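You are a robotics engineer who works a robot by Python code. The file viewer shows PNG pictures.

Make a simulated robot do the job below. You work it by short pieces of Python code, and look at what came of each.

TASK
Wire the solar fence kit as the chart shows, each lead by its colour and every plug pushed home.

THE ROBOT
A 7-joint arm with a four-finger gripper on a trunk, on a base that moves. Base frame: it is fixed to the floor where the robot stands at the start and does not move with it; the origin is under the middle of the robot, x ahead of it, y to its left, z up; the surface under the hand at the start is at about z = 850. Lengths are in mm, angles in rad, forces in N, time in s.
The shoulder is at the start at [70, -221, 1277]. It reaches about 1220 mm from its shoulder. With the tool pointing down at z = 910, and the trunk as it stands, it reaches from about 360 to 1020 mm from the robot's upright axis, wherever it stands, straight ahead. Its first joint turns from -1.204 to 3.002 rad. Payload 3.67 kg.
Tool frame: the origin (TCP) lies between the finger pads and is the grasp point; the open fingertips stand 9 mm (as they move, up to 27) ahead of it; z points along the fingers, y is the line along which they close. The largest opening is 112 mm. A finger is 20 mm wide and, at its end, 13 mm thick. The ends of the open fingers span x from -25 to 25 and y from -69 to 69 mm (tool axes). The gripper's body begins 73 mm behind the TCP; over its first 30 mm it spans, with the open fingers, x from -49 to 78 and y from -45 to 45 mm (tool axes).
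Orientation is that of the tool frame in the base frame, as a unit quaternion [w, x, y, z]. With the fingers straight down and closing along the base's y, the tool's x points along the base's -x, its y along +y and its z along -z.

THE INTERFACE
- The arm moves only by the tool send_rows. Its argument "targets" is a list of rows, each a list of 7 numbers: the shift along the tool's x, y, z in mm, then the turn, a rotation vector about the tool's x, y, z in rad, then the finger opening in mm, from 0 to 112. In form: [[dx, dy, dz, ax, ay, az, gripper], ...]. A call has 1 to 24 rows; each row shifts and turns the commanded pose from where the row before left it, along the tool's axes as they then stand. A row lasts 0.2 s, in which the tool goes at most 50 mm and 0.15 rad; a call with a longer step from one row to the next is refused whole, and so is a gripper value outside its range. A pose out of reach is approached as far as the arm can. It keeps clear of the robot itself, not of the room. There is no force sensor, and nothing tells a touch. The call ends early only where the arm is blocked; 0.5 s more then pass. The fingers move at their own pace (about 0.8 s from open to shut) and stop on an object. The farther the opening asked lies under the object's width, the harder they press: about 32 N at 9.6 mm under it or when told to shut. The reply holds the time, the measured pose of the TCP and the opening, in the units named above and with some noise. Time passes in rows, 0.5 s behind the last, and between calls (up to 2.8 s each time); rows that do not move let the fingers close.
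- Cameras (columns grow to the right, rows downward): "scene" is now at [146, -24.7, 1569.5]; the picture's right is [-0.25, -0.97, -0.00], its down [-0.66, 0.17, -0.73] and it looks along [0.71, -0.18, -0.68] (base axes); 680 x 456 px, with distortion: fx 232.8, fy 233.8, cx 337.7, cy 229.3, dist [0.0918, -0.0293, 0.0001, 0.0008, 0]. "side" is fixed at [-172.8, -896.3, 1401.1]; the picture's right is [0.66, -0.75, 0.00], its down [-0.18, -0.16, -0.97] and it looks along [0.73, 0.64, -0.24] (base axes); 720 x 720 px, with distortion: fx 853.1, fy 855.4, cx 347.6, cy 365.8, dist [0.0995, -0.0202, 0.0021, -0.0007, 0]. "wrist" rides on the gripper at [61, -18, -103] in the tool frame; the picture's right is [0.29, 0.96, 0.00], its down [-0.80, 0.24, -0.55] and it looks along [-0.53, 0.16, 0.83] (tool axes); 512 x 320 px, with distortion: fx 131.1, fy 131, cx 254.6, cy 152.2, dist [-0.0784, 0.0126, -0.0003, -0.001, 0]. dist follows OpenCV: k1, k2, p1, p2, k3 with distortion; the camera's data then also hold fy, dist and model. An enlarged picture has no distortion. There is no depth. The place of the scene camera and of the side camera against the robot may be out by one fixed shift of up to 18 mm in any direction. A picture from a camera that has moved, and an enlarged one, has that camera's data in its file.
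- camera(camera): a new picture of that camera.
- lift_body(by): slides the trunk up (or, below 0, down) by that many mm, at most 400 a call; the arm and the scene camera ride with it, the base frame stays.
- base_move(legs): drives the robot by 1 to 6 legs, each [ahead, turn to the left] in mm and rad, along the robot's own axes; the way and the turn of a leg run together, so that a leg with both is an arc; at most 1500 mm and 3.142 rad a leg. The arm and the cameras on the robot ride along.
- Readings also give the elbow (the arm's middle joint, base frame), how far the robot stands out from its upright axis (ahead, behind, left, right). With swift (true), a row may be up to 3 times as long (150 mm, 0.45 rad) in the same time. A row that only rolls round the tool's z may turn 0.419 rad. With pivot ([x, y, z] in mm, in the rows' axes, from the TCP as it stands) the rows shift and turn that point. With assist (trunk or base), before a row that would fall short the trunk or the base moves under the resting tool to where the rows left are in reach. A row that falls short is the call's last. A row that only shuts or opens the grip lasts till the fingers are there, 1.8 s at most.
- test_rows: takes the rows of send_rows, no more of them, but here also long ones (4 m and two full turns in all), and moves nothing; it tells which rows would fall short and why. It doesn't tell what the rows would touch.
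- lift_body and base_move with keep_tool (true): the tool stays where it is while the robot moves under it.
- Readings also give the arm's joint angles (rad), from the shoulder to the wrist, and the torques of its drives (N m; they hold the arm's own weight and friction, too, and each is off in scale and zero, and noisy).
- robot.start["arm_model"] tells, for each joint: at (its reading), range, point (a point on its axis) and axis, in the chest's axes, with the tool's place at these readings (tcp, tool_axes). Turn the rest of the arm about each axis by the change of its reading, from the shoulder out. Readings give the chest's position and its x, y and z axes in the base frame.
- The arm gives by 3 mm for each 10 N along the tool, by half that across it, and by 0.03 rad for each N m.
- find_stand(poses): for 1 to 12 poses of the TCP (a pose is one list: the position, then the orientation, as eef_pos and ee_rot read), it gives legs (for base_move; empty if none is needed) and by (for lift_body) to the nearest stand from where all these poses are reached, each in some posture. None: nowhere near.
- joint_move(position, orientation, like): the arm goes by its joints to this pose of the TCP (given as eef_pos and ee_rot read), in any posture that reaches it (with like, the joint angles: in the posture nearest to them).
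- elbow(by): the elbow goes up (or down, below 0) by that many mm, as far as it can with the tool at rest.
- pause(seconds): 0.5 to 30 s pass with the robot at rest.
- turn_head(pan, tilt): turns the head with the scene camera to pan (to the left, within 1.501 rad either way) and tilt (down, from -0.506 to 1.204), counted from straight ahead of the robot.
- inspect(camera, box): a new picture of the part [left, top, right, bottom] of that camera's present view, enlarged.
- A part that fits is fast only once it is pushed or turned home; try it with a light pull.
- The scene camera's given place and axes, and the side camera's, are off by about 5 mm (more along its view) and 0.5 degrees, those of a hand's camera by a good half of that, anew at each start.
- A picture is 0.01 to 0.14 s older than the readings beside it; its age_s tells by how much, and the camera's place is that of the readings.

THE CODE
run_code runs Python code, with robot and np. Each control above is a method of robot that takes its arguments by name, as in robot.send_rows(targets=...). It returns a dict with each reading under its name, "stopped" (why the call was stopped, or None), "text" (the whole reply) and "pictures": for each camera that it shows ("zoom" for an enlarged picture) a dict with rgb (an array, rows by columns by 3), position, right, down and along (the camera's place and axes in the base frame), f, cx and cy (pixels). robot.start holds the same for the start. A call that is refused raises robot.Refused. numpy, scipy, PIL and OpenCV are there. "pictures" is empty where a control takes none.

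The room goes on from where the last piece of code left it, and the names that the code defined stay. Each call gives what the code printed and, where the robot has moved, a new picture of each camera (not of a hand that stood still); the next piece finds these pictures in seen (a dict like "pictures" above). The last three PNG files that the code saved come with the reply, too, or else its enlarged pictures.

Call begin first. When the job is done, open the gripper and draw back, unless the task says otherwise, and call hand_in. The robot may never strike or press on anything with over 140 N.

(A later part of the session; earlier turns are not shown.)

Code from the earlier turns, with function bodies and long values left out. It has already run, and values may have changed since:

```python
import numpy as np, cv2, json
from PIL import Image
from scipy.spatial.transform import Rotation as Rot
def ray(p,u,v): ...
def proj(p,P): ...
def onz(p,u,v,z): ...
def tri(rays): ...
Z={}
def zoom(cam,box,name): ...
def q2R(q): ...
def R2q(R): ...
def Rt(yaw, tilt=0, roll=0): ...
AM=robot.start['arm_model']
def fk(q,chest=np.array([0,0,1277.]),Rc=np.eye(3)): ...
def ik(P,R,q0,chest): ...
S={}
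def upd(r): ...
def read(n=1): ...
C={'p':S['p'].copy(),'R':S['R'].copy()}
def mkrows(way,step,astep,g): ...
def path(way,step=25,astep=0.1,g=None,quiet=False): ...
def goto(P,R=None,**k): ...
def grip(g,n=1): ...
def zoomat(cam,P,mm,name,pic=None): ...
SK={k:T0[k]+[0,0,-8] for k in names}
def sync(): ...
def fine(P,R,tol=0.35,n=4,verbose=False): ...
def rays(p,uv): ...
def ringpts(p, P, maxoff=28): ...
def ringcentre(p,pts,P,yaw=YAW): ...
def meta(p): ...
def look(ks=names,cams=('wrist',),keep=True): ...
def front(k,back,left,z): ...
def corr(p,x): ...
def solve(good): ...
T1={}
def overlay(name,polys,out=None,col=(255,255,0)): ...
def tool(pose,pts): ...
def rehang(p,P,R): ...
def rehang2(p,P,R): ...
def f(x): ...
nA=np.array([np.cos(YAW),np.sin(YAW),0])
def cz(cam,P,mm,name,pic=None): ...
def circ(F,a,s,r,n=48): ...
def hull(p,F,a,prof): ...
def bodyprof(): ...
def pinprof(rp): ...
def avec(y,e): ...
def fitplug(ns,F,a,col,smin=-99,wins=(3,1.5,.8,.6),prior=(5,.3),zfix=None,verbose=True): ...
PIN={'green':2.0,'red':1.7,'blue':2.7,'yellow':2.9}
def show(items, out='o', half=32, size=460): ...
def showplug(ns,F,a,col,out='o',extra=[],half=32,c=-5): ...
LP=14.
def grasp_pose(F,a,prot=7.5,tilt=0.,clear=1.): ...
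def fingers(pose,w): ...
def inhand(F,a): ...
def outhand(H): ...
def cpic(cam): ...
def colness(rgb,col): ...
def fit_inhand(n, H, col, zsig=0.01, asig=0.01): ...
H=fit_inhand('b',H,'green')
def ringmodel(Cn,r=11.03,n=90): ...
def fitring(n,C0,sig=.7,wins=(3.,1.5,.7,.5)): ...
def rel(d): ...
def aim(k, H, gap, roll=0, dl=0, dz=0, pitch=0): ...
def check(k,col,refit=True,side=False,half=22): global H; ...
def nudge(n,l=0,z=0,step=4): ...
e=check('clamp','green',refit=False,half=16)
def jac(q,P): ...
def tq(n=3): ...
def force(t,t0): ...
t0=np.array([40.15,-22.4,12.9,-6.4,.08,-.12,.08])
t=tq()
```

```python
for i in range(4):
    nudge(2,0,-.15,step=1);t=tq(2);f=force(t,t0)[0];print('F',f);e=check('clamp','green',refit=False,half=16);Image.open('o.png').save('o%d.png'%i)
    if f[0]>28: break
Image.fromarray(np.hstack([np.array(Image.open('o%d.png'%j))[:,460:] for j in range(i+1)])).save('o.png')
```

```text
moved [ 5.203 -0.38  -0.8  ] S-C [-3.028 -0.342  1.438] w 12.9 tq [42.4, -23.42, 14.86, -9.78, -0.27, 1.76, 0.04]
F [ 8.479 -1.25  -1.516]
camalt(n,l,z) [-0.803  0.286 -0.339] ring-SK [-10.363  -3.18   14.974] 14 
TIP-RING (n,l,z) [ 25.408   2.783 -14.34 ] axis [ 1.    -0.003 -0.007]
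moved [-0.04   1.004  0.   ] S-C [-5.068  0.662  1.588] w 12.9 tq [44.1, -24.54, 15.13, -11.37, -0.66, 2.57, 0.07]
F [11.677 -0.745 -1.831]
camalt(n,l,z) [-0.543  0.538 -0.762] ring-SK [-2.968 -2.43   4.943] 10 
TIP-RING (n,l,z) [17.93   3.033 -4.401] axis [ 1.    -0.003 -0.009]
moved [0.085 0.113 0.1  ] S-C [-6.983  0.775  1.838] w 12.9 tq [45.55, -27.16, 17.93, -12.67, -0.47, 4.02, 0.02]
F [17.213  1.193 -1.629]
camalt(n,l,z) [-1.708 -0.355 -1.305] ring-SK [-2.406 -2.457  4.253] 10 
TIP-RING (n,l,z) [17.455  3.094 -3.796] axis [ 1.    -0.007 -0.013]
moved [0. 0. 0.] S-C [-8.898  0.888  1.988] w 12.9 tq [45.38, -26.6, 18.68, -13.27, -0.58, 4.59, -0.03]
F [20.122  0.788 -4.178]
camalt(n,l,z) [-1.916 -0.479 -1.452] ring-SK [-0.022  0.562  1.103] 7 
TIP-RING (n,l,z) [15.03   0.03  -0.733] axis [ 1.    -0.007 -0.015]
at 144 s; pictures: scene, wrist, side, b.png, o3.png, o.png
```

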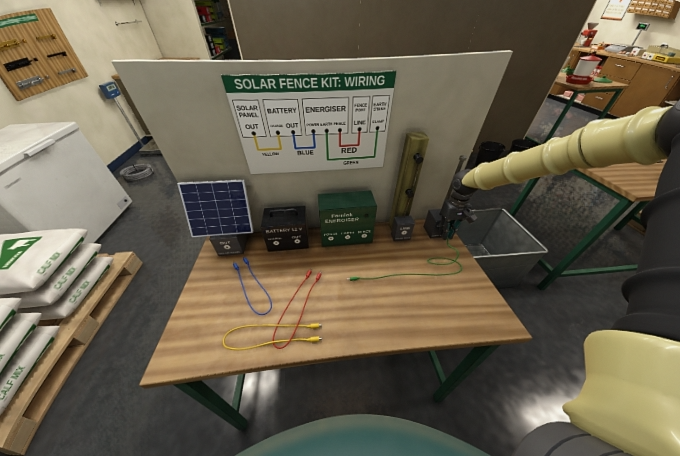

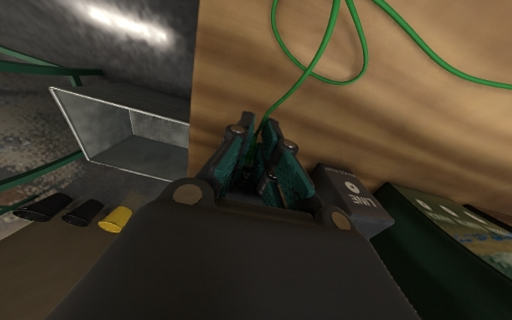

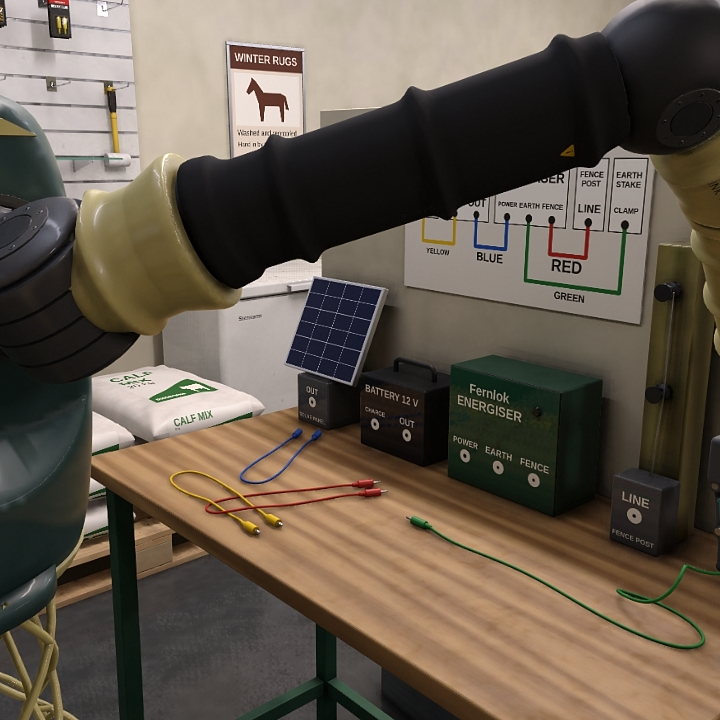

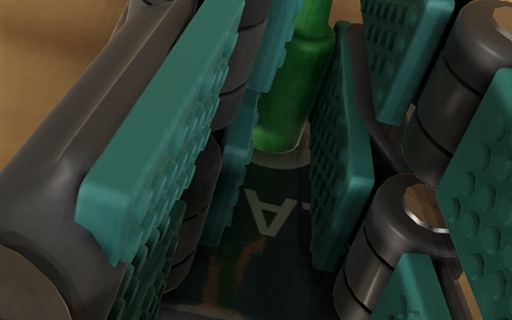

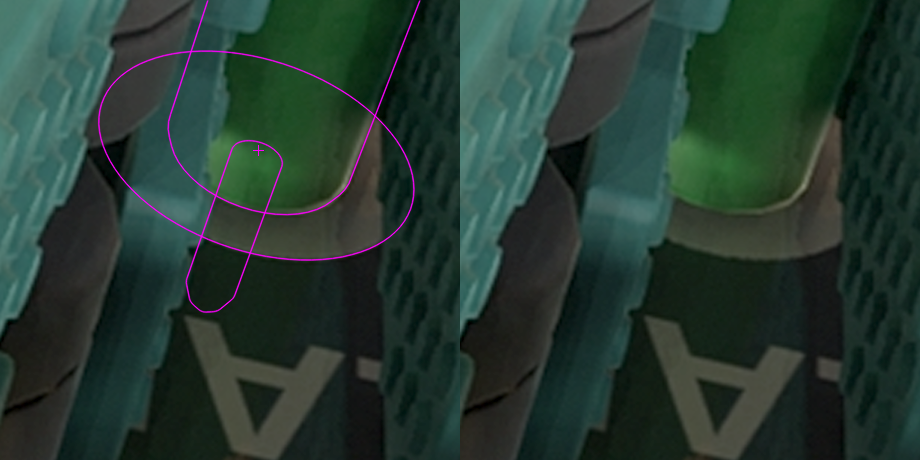

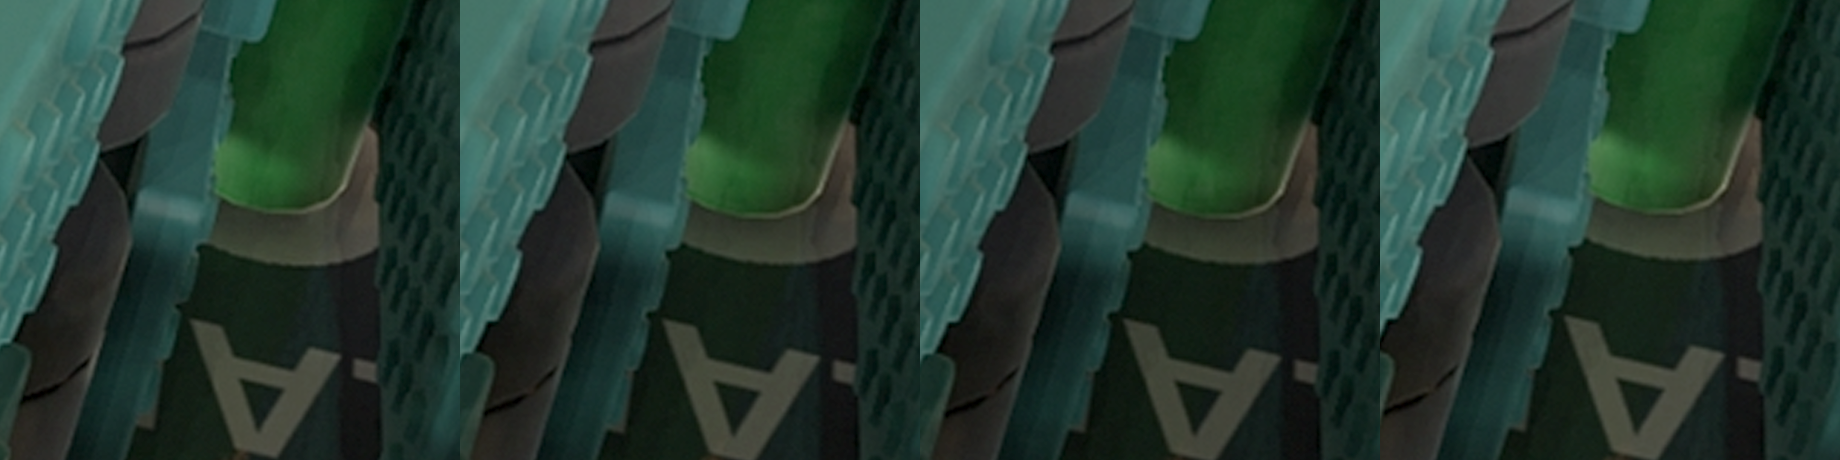

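```python
nudge(-7.5,0,.5,step=2);print(force(tq(2),t0)[0])
nudge(-2.5,0,0,step=1);print(force(tq(2),t0)[0]);print('tip',rel(outhand(H)[0]+LP*outhand(H)[1]-SK['clamp']))
nudge(2,0,0,step=1)
grip(32,2)
path([(C['p']-4*nA+[0,0,25],None),(C['p']-30*nA+[0,0,70],None)],step=10);read(1)
def seated(k,col,cams=('scene','wrist'),out='o',half=28):
    ns=[]
    for c in cams: n='v_'+c;cz(c,SK[k]-8*nA,40,n);ns.append(n)
    it=[]
    for n in ns:
        Cn=SK[k]
        it.append((n,Cn-10*nA,[hull(Z[n],Cn,nA,bodyprof()),proj(Z[n],ringmodel(Cn))]));it.append((n,Cn-10*nA,[]))
    show(it,out,half=half,size=400)
seated('clamp','green')
```

```text
moved [-0.198 -0.028 -0.4  ] S-C [-1.596  0.86   1.088] w 12.9 tq [41.28, -23.26, 15.48, -7.01, 0.33, 1.15, -0.05]
[ 4.32   1.534 -1.053]
moved [-0.099 -0.014 -0.2  ] S-C [0.805 0.846 0.888] w 12.9 tq [38.93, -20.8, 12.8, -3.75, 0.94, -1.34, -0.07]
[-6.019  1.709  1.364]
tip [15.051  0.619  0.506]
moved [ 0.014 -0.099  0.1  ] S-C [-1.181  0.747  0.988] w 12.9 tq [40.21, -22.41, 12.34, -5.93, 0.52, -0.53, 0.13]
w 31.8
at [ 853.4 -613.2  991. ] err [-2.457  0.931  0.988] [-0.004 -0.001 -0.002] w 31.8 q [2.426, 0.923, 0.108, 1.627, -1.014, -0.918, 0.274] chest [159.4, -1.0, 1276.4]
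at 152 s; pictures: scene, wrist, side, v_scene.png, v_wrist.png, o.png
```

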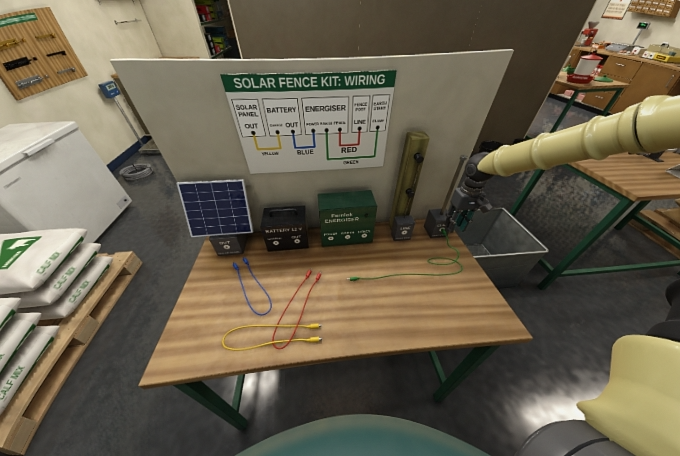

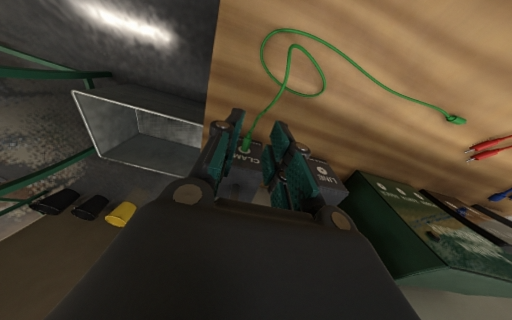

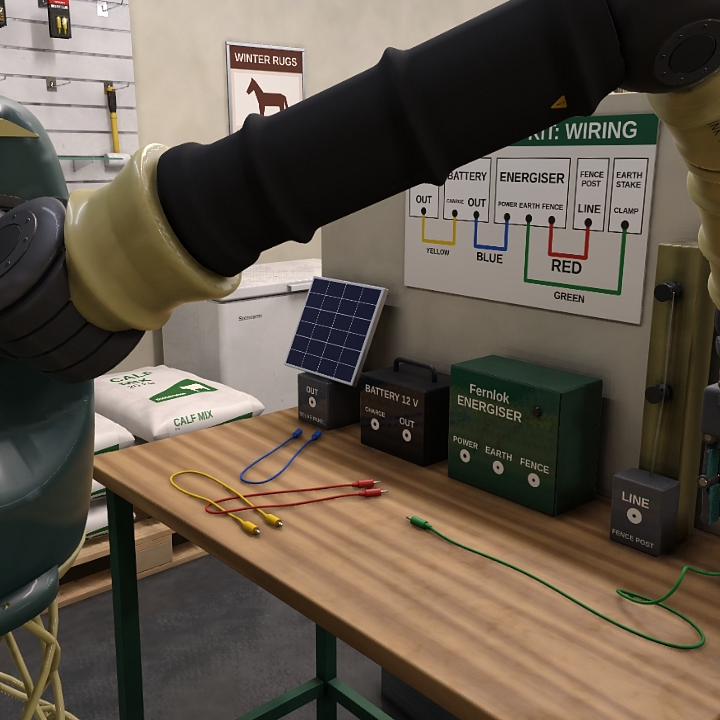

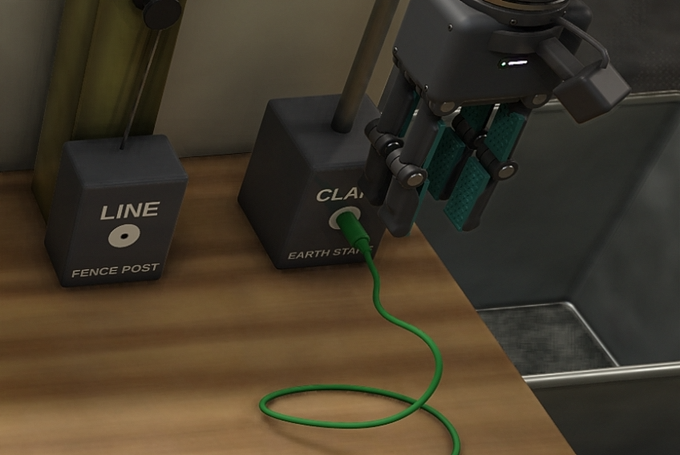

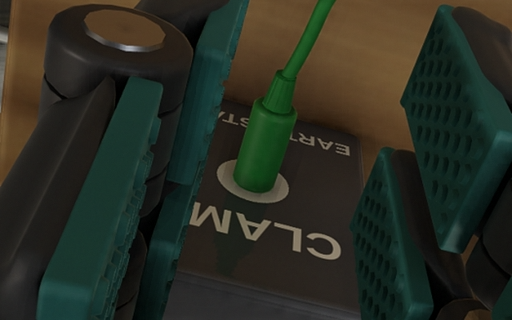

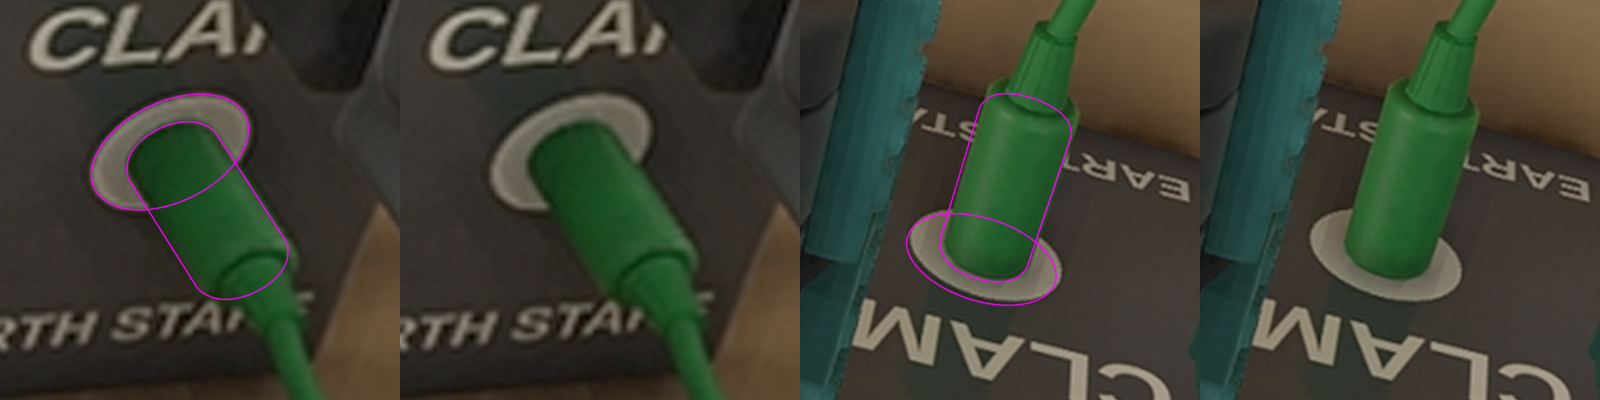

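```python
def survey(F,a,col,cams=('side','wrist'),dz=70,w=60,first=None):
    y=np.arctan2(a[1],a[0])
    path((first or [])+[(F-25*avec(y,0)+[0,0,dz],Rt(y,0))],step=30,astep=.12,g=w);read(1)
    ns=''.join({'side':'a','wrist':'b','scene':'c'}[c] for c in cams)
    for c,n in zip(cams,ns): cz(c,F-8*a,40,n)
    F,a=fitplug(ns,F,a,col,wins=(5,3,1.5));F,a=fitplug(ns,F,a,col);showplug(ns,F,a,col);return F,a
a=avec(1.45,0);F=T1['g2tip']-14*a
F,a=survey(F,a,'green',first=[(np.array([800,-450,1000.]),Rt(.4))])
```

```text
at [ 789.8 -208.7  924.4] err [-4.664  2.507 -1.855] [0.002 0.004 0.002] w 59.5 q [2.169, 0.553, 0.475, 2.065, -1.353, -0.719, -0.335] chest [159.8, -0.9, 1275.3]
fit F [ 796.55 -185.86  856.58] yaw,el [1.459 0.008] grow -0.3 n {'a': 73, 'b': 78} med 0.04
fit F [ 796.56 -185.83  856.57] yaw,el [1.459 0.008] grow -0.3 n {'a': 70, 'b': 77} med 0.04
at 156 s; pictures: scene, wrist, side, a.png, b.png, o.png
```

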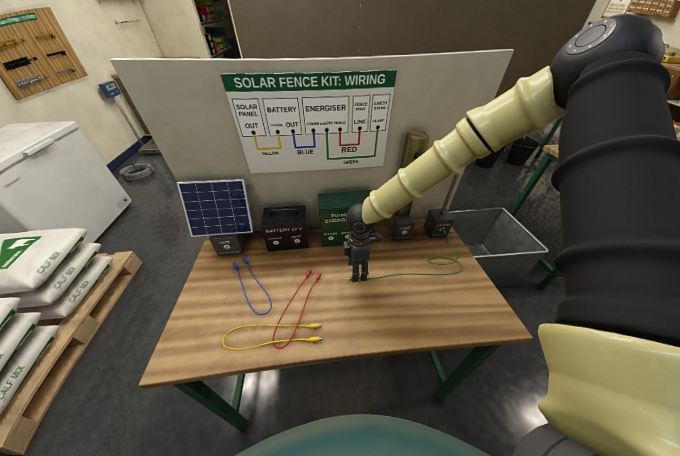

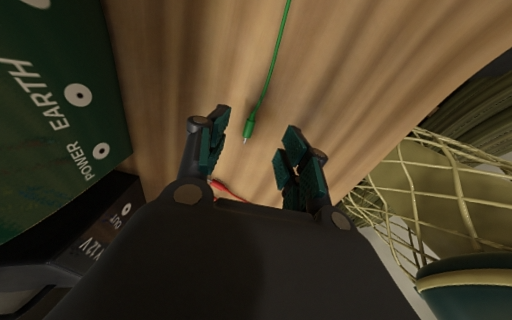

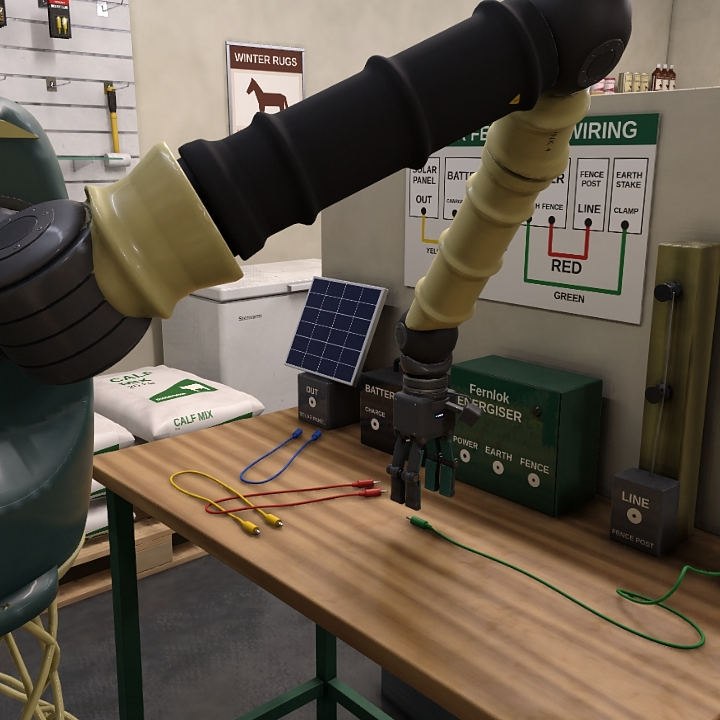

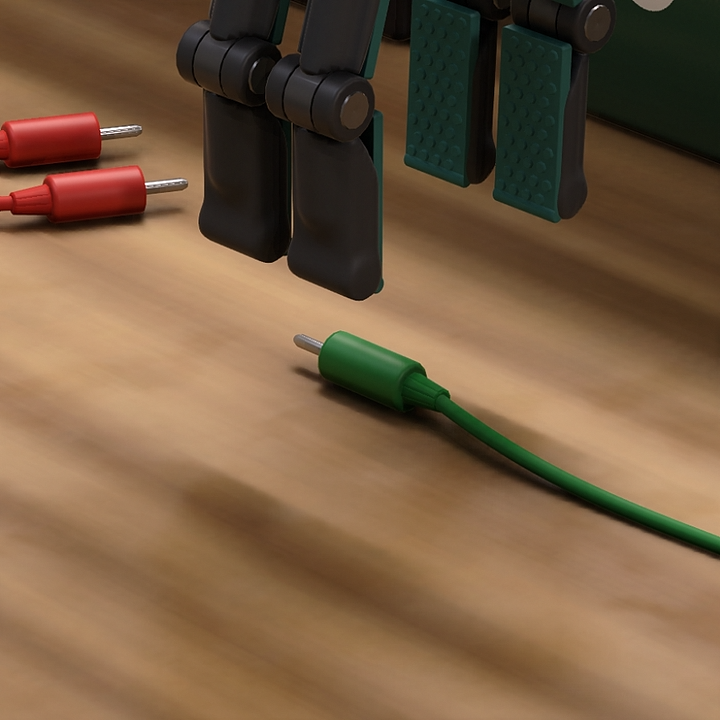

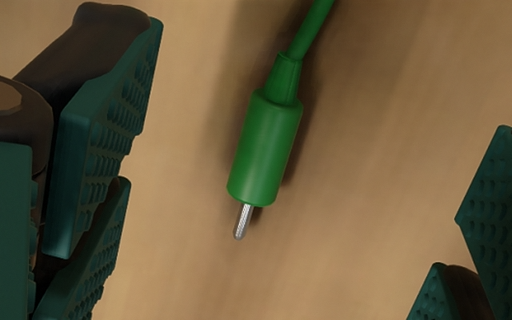

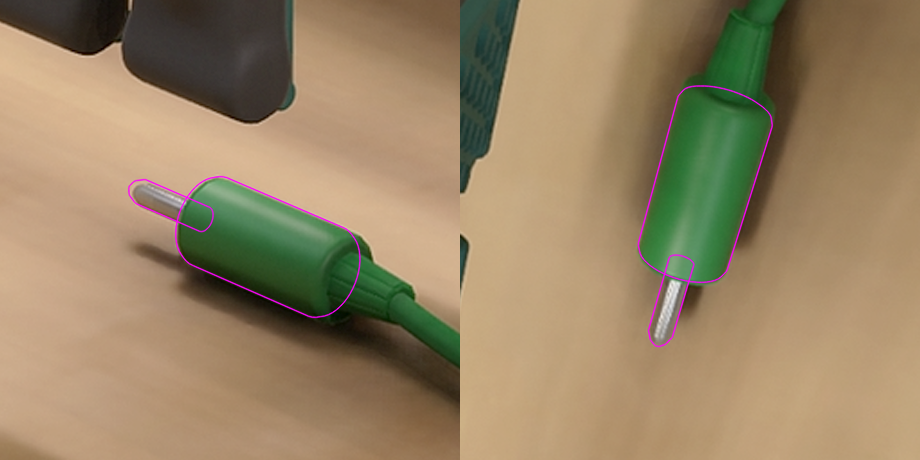

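```python
def est(): 
    # best tool position: mean of the two noisy readings
    cpic('wrist');return S['p']+0.5*S['R']@S['camalt']
def pick(F,a,col,prot,tilt,clear=.6,w=26,lift=40,zax=None):
    global H
    Pg,Rg=grasp_pose(F,a,prot,tilt,clear)
    if zax: Pg[2]+=zax
    goto(Pg+[0,0,28],Rg,g=w,step=12,quiet=True);e1=est()-C['p']
    goto(Pg+[0,0,7]-e1*.7,Rg,step=6,quiet=True);read(1);e2=est()-C['p']
    cz('wrist',F-8*a,40,'b');F1,a1=fitplug('b',F,a,col,prior=(2,.03),zfix=F[2]+(S['p']-est())[2],wins=(3,1.5,.8))
    d=(F1-S['p'])-(F-est());d[2]=0;print('offsets',e1,e2,'visual',d)
    if np.linalg.norm(d)>3: raise RuntimeError('plug moved?')
    tgt=Pg-e2*[1,1,0]-[0,0,(e1[2]+2*e2[2])/3]+d
    goto(tgt,Rg,step=2.5,quiet=True);read(1);print('down err',est()-Pg,'tq',S['r']['joint torques'])
    grip(17);grip(0,2);read(1);pe=est()
    H=(S['R'].T@(F-(Pg+(pe-Pg)*[0,0,.5])),Rg.T@avec(np.arctan2(a[1],a[0]),0));H[0][1]=.45
    goto(C['p']+[0,0,lift],Rg,step=8,quiet=True);read(1)
    cz('wrist',outhand(H)[0],30,'b');H0=H;H=fit_inhand('b',H,col);print('w',S['w'],'H',H0[0],H)
    Fh,ah=outhand(H);cz('side',Fh,40,'a');showplug('ab',Fh,ah,col,half=26)
pick(F,a,'green',13,.052)
```

```text
fit F [ 798.22 -184.22  856.35] yaw,el [1.455 0.002] grow -0.31 n {'b': 74} med 0.03
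offsets [-1.427  0.526 -0.498] [-1.202  1.627  0.717] visual [1.536 1.673 0.   ]
down err [ 0.047  1.259 -0.985] tq [43.22, -6.81, 11.71, -0.91, 0.18, -0.26, -0.03]
w 16.5
w 12.7
fit F [ 796.65 -185.67  896.97] yaw,el [ 1.459 -0.006] grow 0.15 n {'b': 43} med 0.04
w 12.7 H [-38.209   0.45   23.026] (array([-37.87 ,   0.156,  23.026]), array([-0.999, -0.002,  0.051]))
at 164 s; pictures: scene, wrist, side, b.png, a.png, o.png
```

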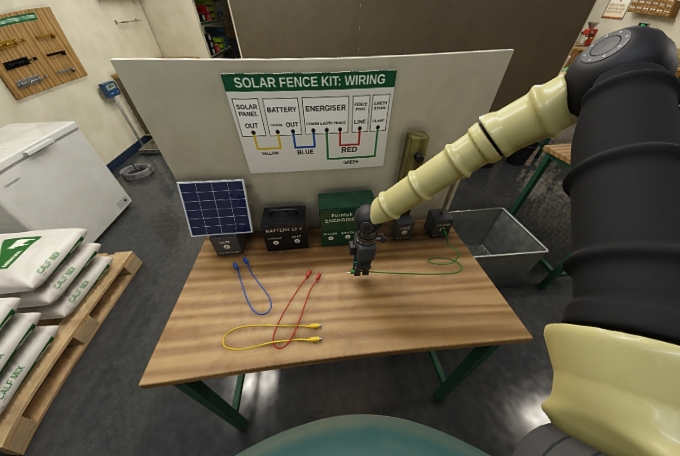

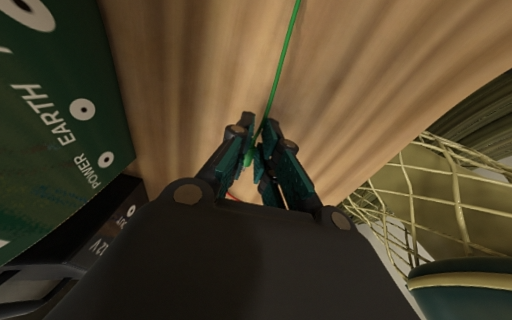

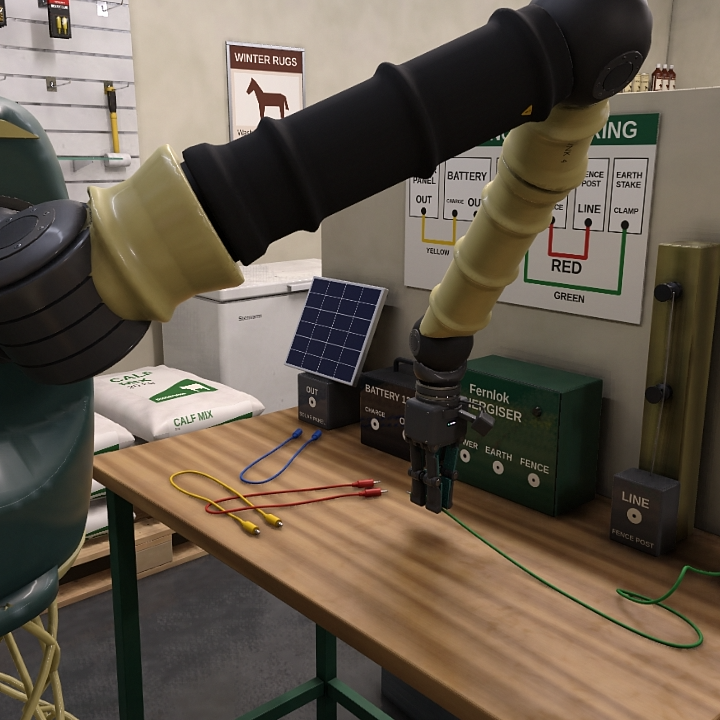

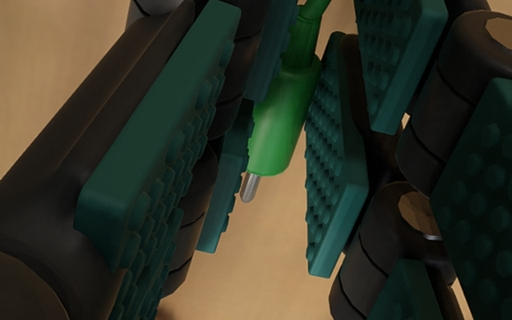

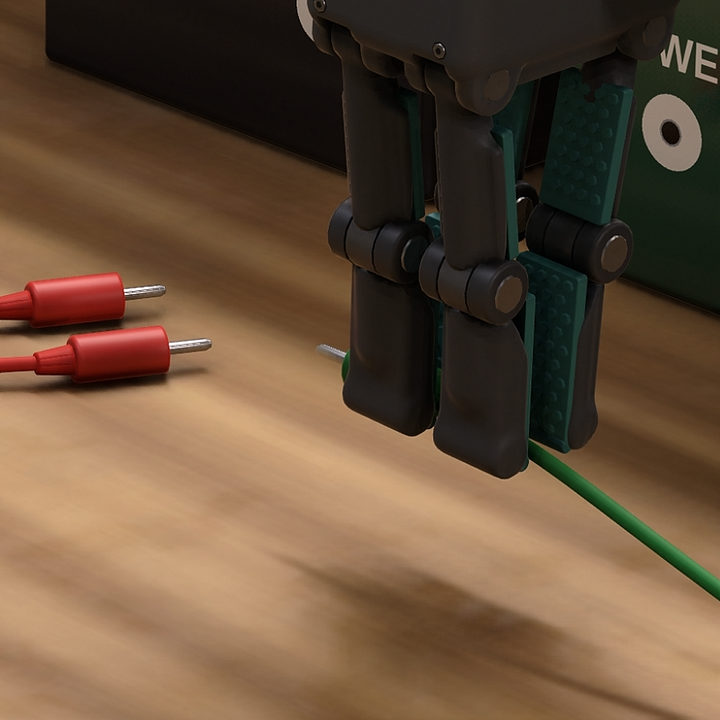

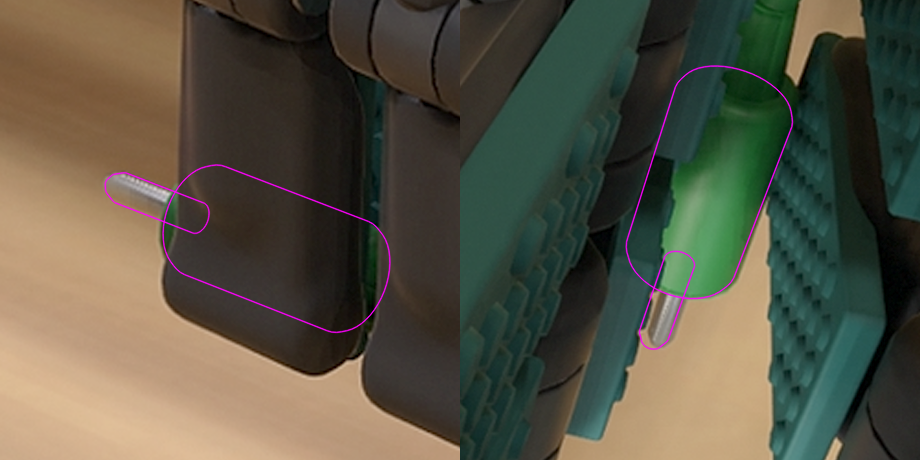

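```python
def profile(col,yaw=-.95):
    global H
    read(1);F,a=outhand(H)
    for c,n in(('side','a'),('wrist','b')): cz(c,F-5*a,40,n)
    p=Z['a'];p['position']=p['position']+(S['p']-est())   # so that it agrees with the plain tool reading
    F1,a1=fitplug('ab',F,a,col,prior=(2,.03));pose=(S['p'],S['R'])
    show([(n,F1-3*a1,[hull(Z[n],F1,a1,bodyprof()),hull(Z[n],F1,a1,pinprof(PIN[col]))]+([proj(Z[n],q) for q in fingers(pose,13)] if n=='a' else [])) for n in 'ab'],'o',half=25,size=640)
    print('was',H,'now',inhand(F1,a1));return inhand(F1,a1)
path([([810,-240,950],Rt(.6,.052)),([820,-250,950],Rt(-.85,.052))],step=18,astep=.1)
H1=profile('green')
```

```text
at [ 819.2 -248.2  948.9] err [-0.8  1.8 -1.1] [-0.001 -0.     0.007] w 12.7 q [2.325, 0.293, 0.18, 2.028, -0.967, -0.45, 1.655] chest [160.9, -1.0, 1276.9]
fit F [ 845.63 -276.43  929.74] yaw,el [-0.844  0.026] grow 0.01 n {'a': 35, 'b': 35} med 0.05
was (array([-37.87 ,   0.156,  23.026]), array([-0.999, -0.002,  0.051])) now (array([-37.106,   0.661,  22.754]), array([-1.   , -0.001,  0.027]))
at 169 s; pictures: scene, wrist, side, a.png, b.png, o.png
```

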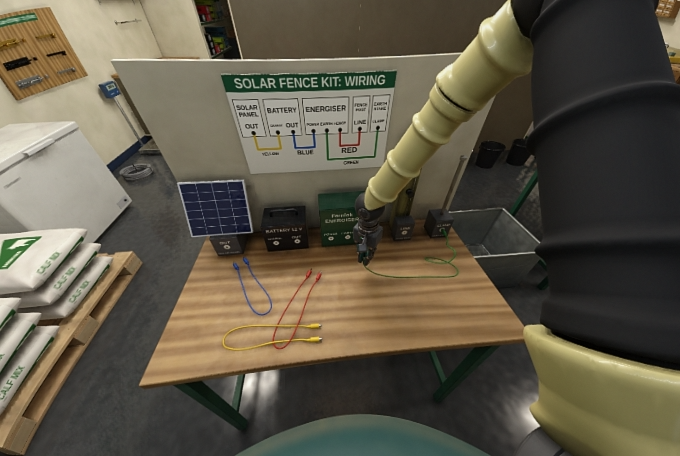

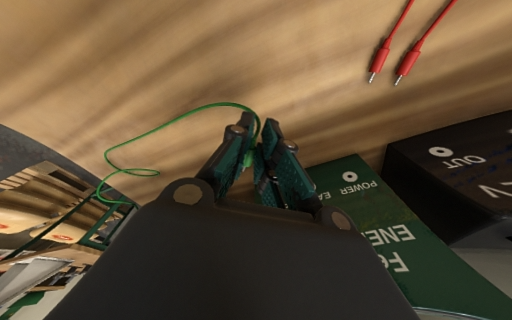

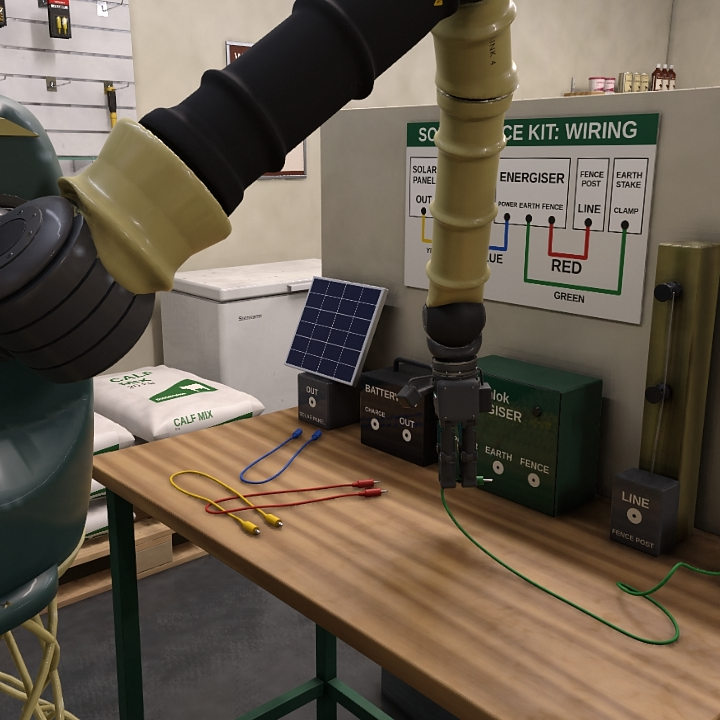

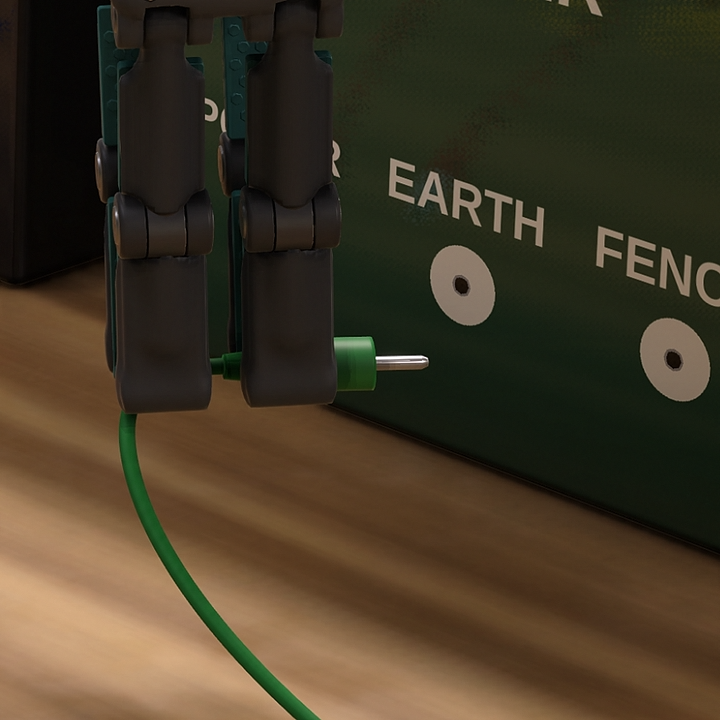

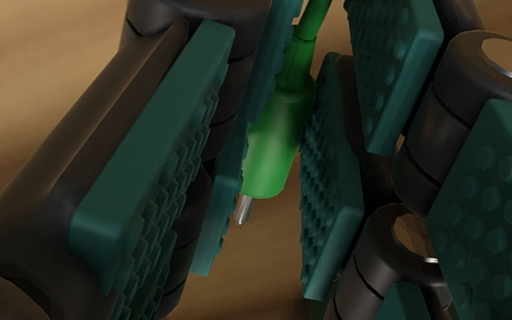

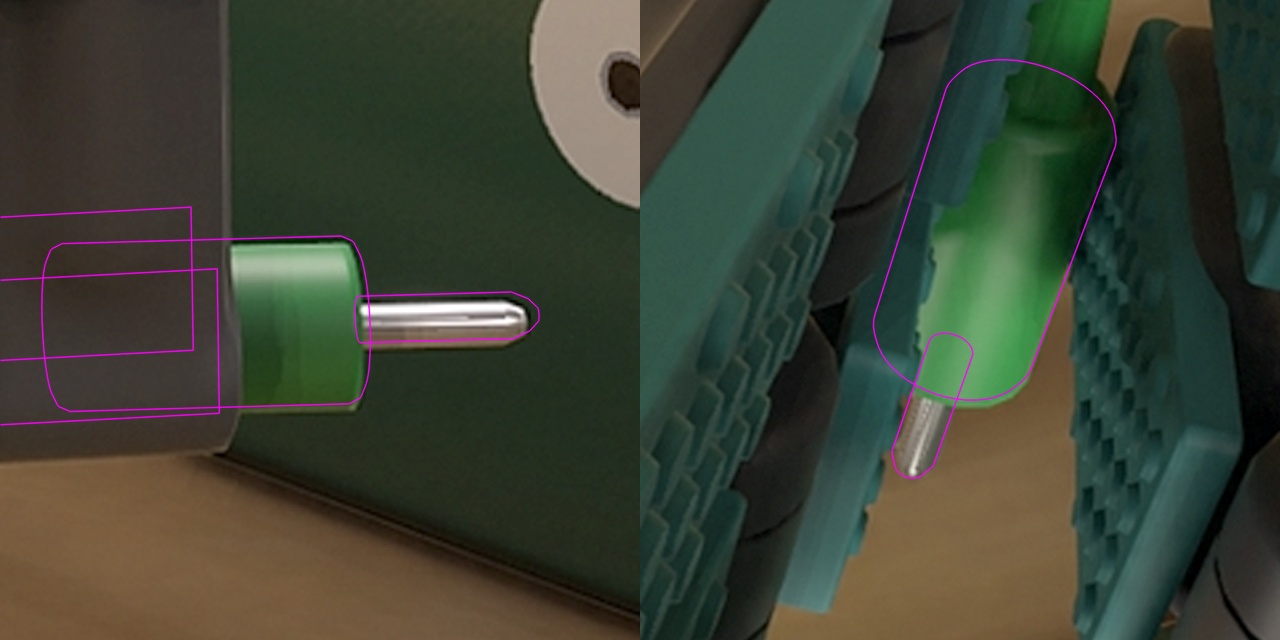

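```python
H=(np.array([-37.6,.7,23.3]),np.array([-.9988,-.001,.048]))
def approach(k,col,roll=0,pitch=0,side=True,pre=None):
    P,R=aim(k,H,70,roll,pitch=pitch);path((pre or [])+[(P+[0,0,12],R)],step=15,astep=.08,quiet=True)
    path([aim(k,H,55,roll,pitch=pitch),aim(k,H,24,roll,pitch=pitch)],step=7);read(1)
    e=check(k,col,refit=False,half=28)
    nudge(-12-e[0],-e[1]*.8,-e[2]*.8);e=check(k,col,refit=False)
    nudge(-4-e[0],-e[1]*.7,-e[2]*.7,step=3);e=check(k,col,refit=False,half=16,side=side);return e
e=approach('earth','green',pitch=.025);t0=tq(4);print(t0)
```

```text
at [ 893.4 -216.6  918.7] err [-1.425 -0.921 -1.112] [0.001 0.003 0.   ] w 12.7 q [2.164, 0.382, 0.365, 1.847, -1.119, -0.579, 1.038] chest [159.7, -1.3, 1276.8]
camalt(n,l,z) [-0.748  1.027  1.512] ring-SK [ 0.037 -0.97  -0.595] 61 
TIP-RING (n,l,z) [-25.376  -0.147  -0.764] axis [1.    0.    0.022]
moved [14.005  1.664  1.5  ] S-C [-0.654  0.436 -0.323] w 12.7 tq [49.51, -4.74, 10.49, -6.29, 0.14, -0.02, 0.04]
camalt(n,l,z) [-0.765 -0.289 -0.788] ring-SK [ 0.141 -0.299  0.424] 52 
TIP-RING (n,l,z) [-11.475   0.846  -0.283] axis [1.    0.    0.022]
moved [ 6.628 -1.897  0.2  ] S-C [-1.501 -0.868 -0.321] w 12.7 tq [49.61, -4.92, 10.67, -5.7, 0.03, -0.08, 0.05]
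camalt(n,l,z) [-0.876  0.504 -1.188] ring-SK [ 0.35  -0.49   0.959] 48 
TIP-RING (n,l,z) [-5.056 -0.86  -0.618] axis [1.    0.    0.022]
[49.372 -4.723 10.578 -5.982  0.135 -0.068  0.095]
at 178 s; pictures: scene, wrist, side, b.png, a.png, o.png
```

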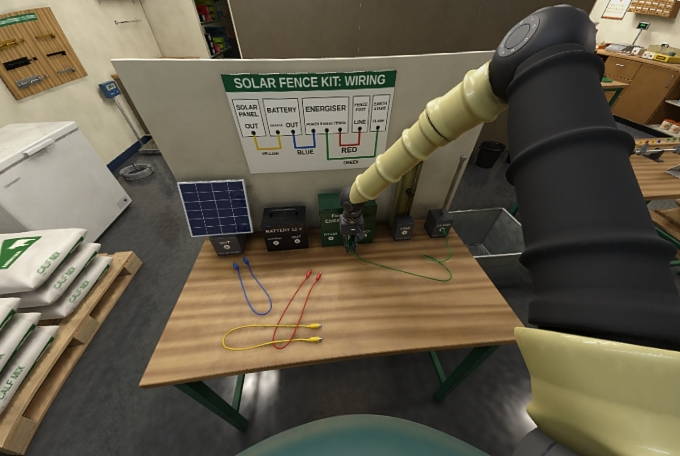

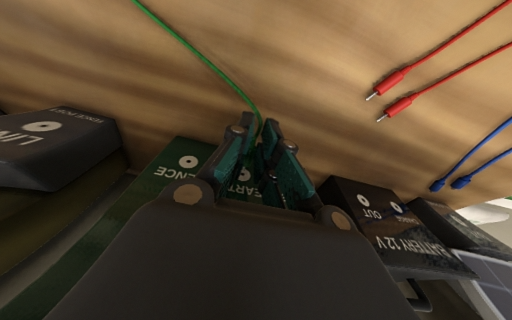

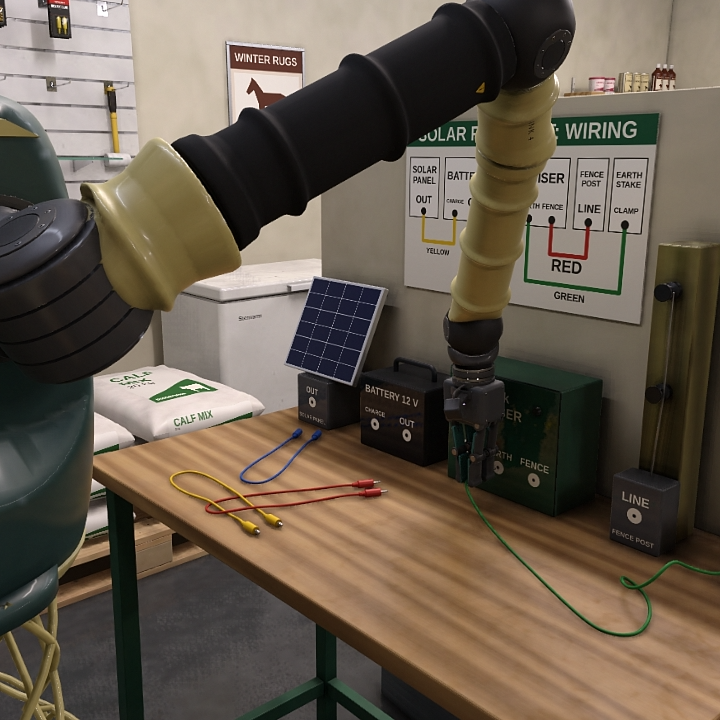

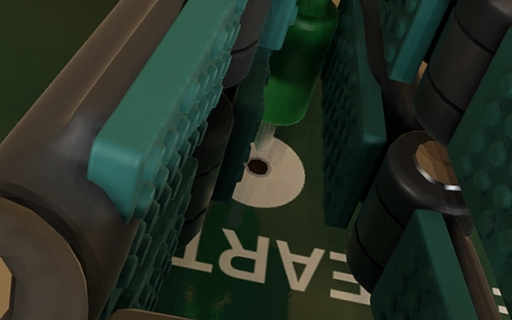

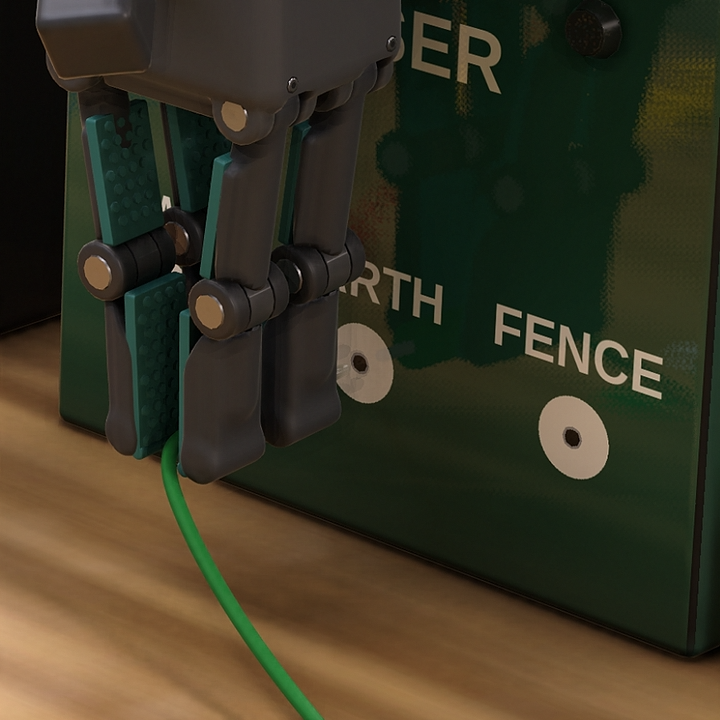

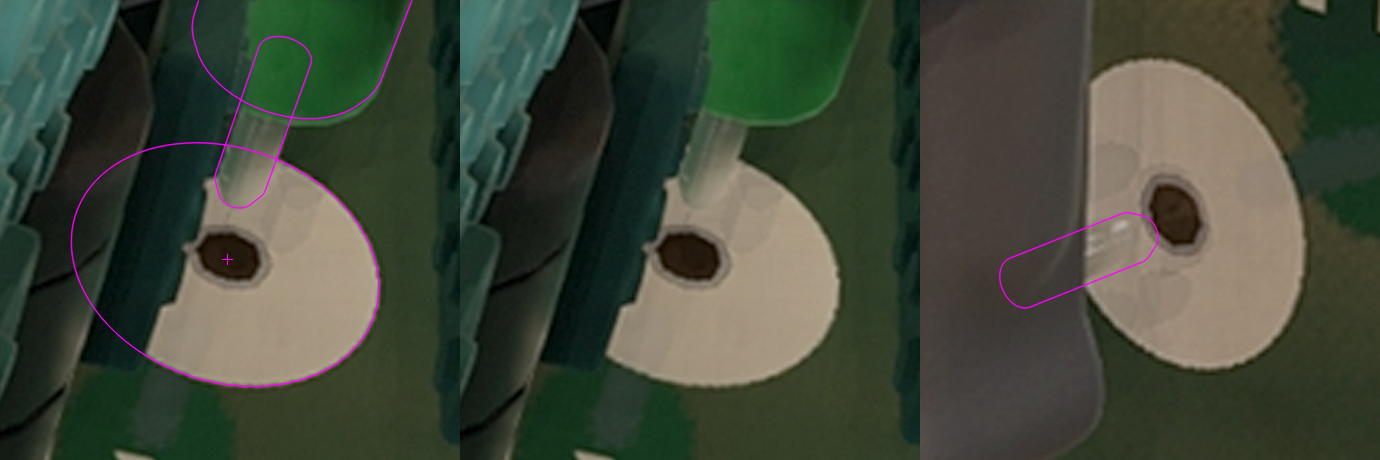

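```python
nudge(3.8,.6,.35,step=2);e=check('earth','green',refit=False,half=16,side=True)
```

```text
moved [3.341 1.378 2.   ] S-C [-1.961 -0.09   1.229] w 12.7 tq [50.23, -4.65, 10.27, -5.69, 0.13, -0.02, 0.09]
camalt(n,l,z) [-0.173 -0.912 -1.188] ring-SK [-0.06   0.237  1.084] 42 
TIP-RING (n,l,z) [-1.305 -0.209  1.157] axis [1.    0.    0.022]
at 179 s; pictures: scene, wrist, side, b.png, a.png, o.png
```

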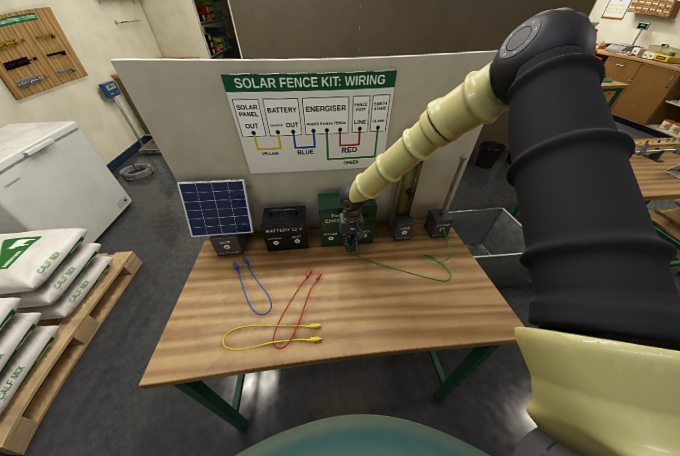

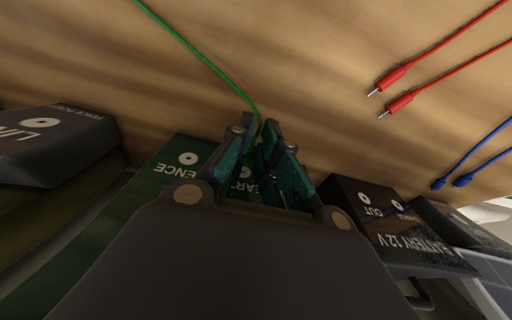

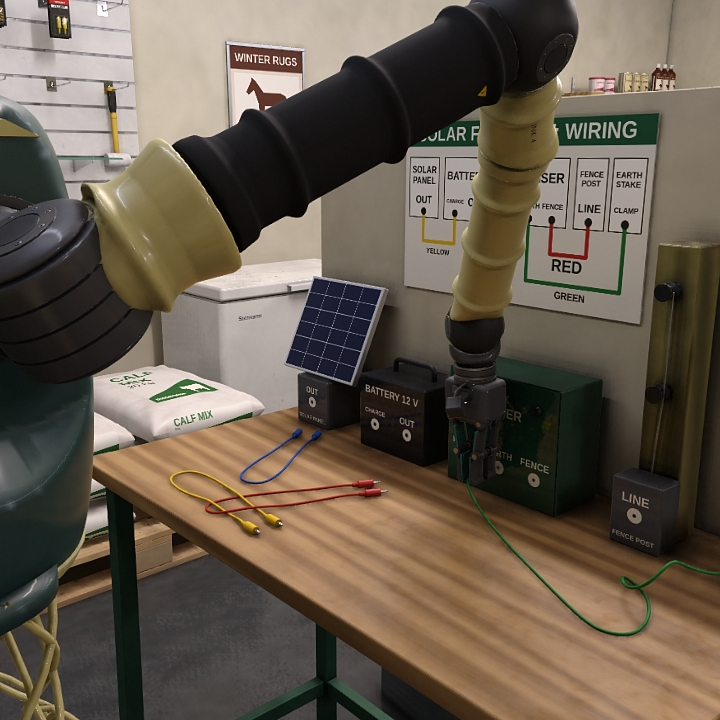

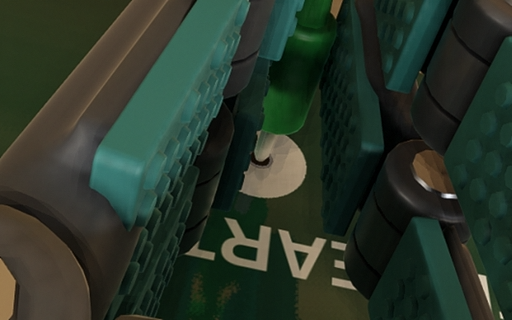

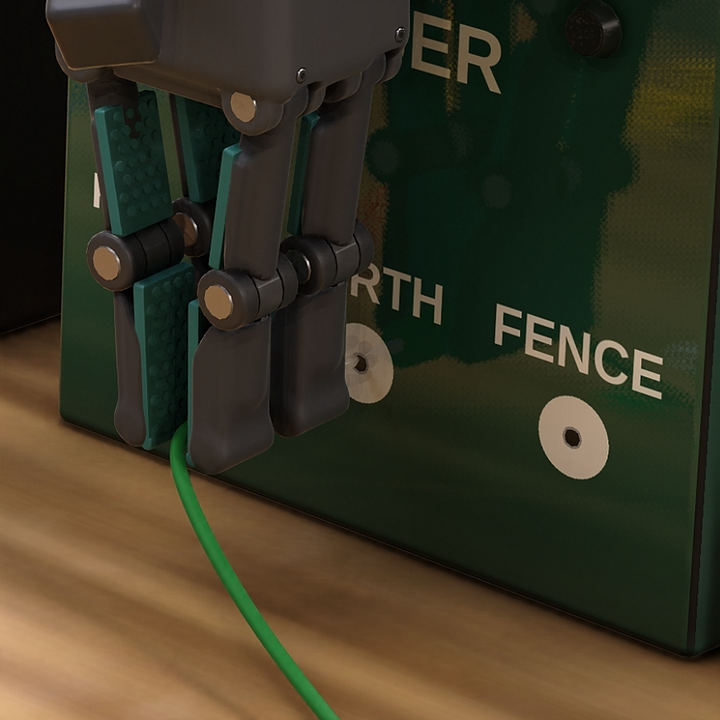

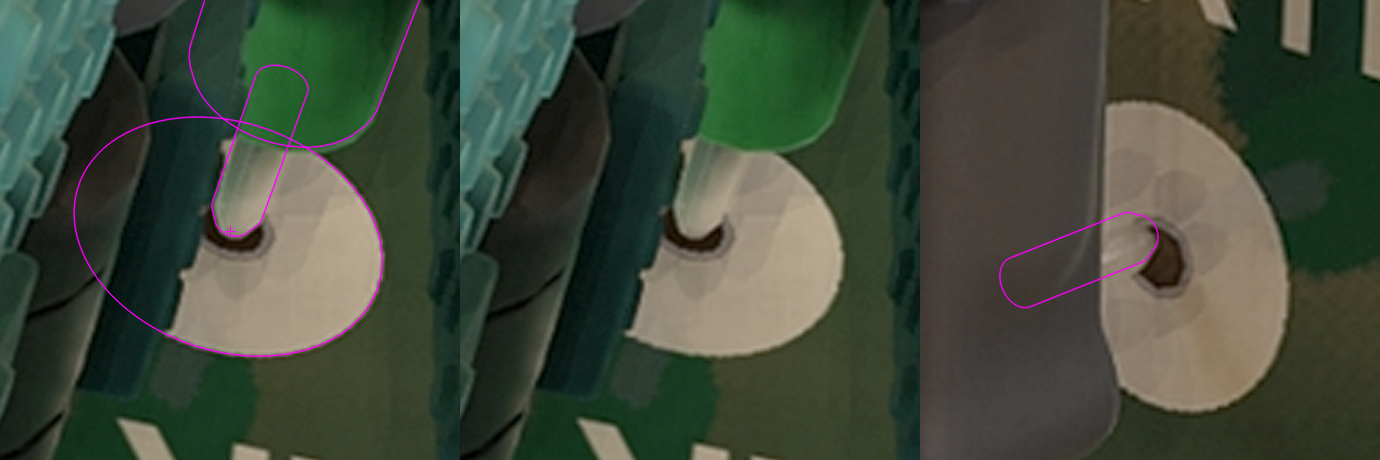

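```python
print(S['r']['chest position'],S['r']['trunk travel left (down, up)'])
nudge(0.2,0,-1.0,step=2);e=check('earth','green',refit=False,half=16,side=True);print(S['r']['chest position'])
```

```text
[159.8, -1.1, 1276.8] [-725.0, 115.0]
moved [ 0.836  0.521 -2.8  ] S-C [-1.325  0.432 -0.571] w 12.7 tq [49.72, -4.45, 10.76, -6.03, 0.09, -0.13, 0.07]
camalt(n,l,z) [-1.771 -1.036  0.412] ring-SK [ 0.035  0.397 -0.561] 43 
TIP-RING (n,l,z) [-0.565  0.152  0.002] axis [1.    0.    0.022]
[159.8, -1.2, 1276.8]
at 180 s; pictures: scene, wrist, side, b.png, a.png, o.png
```

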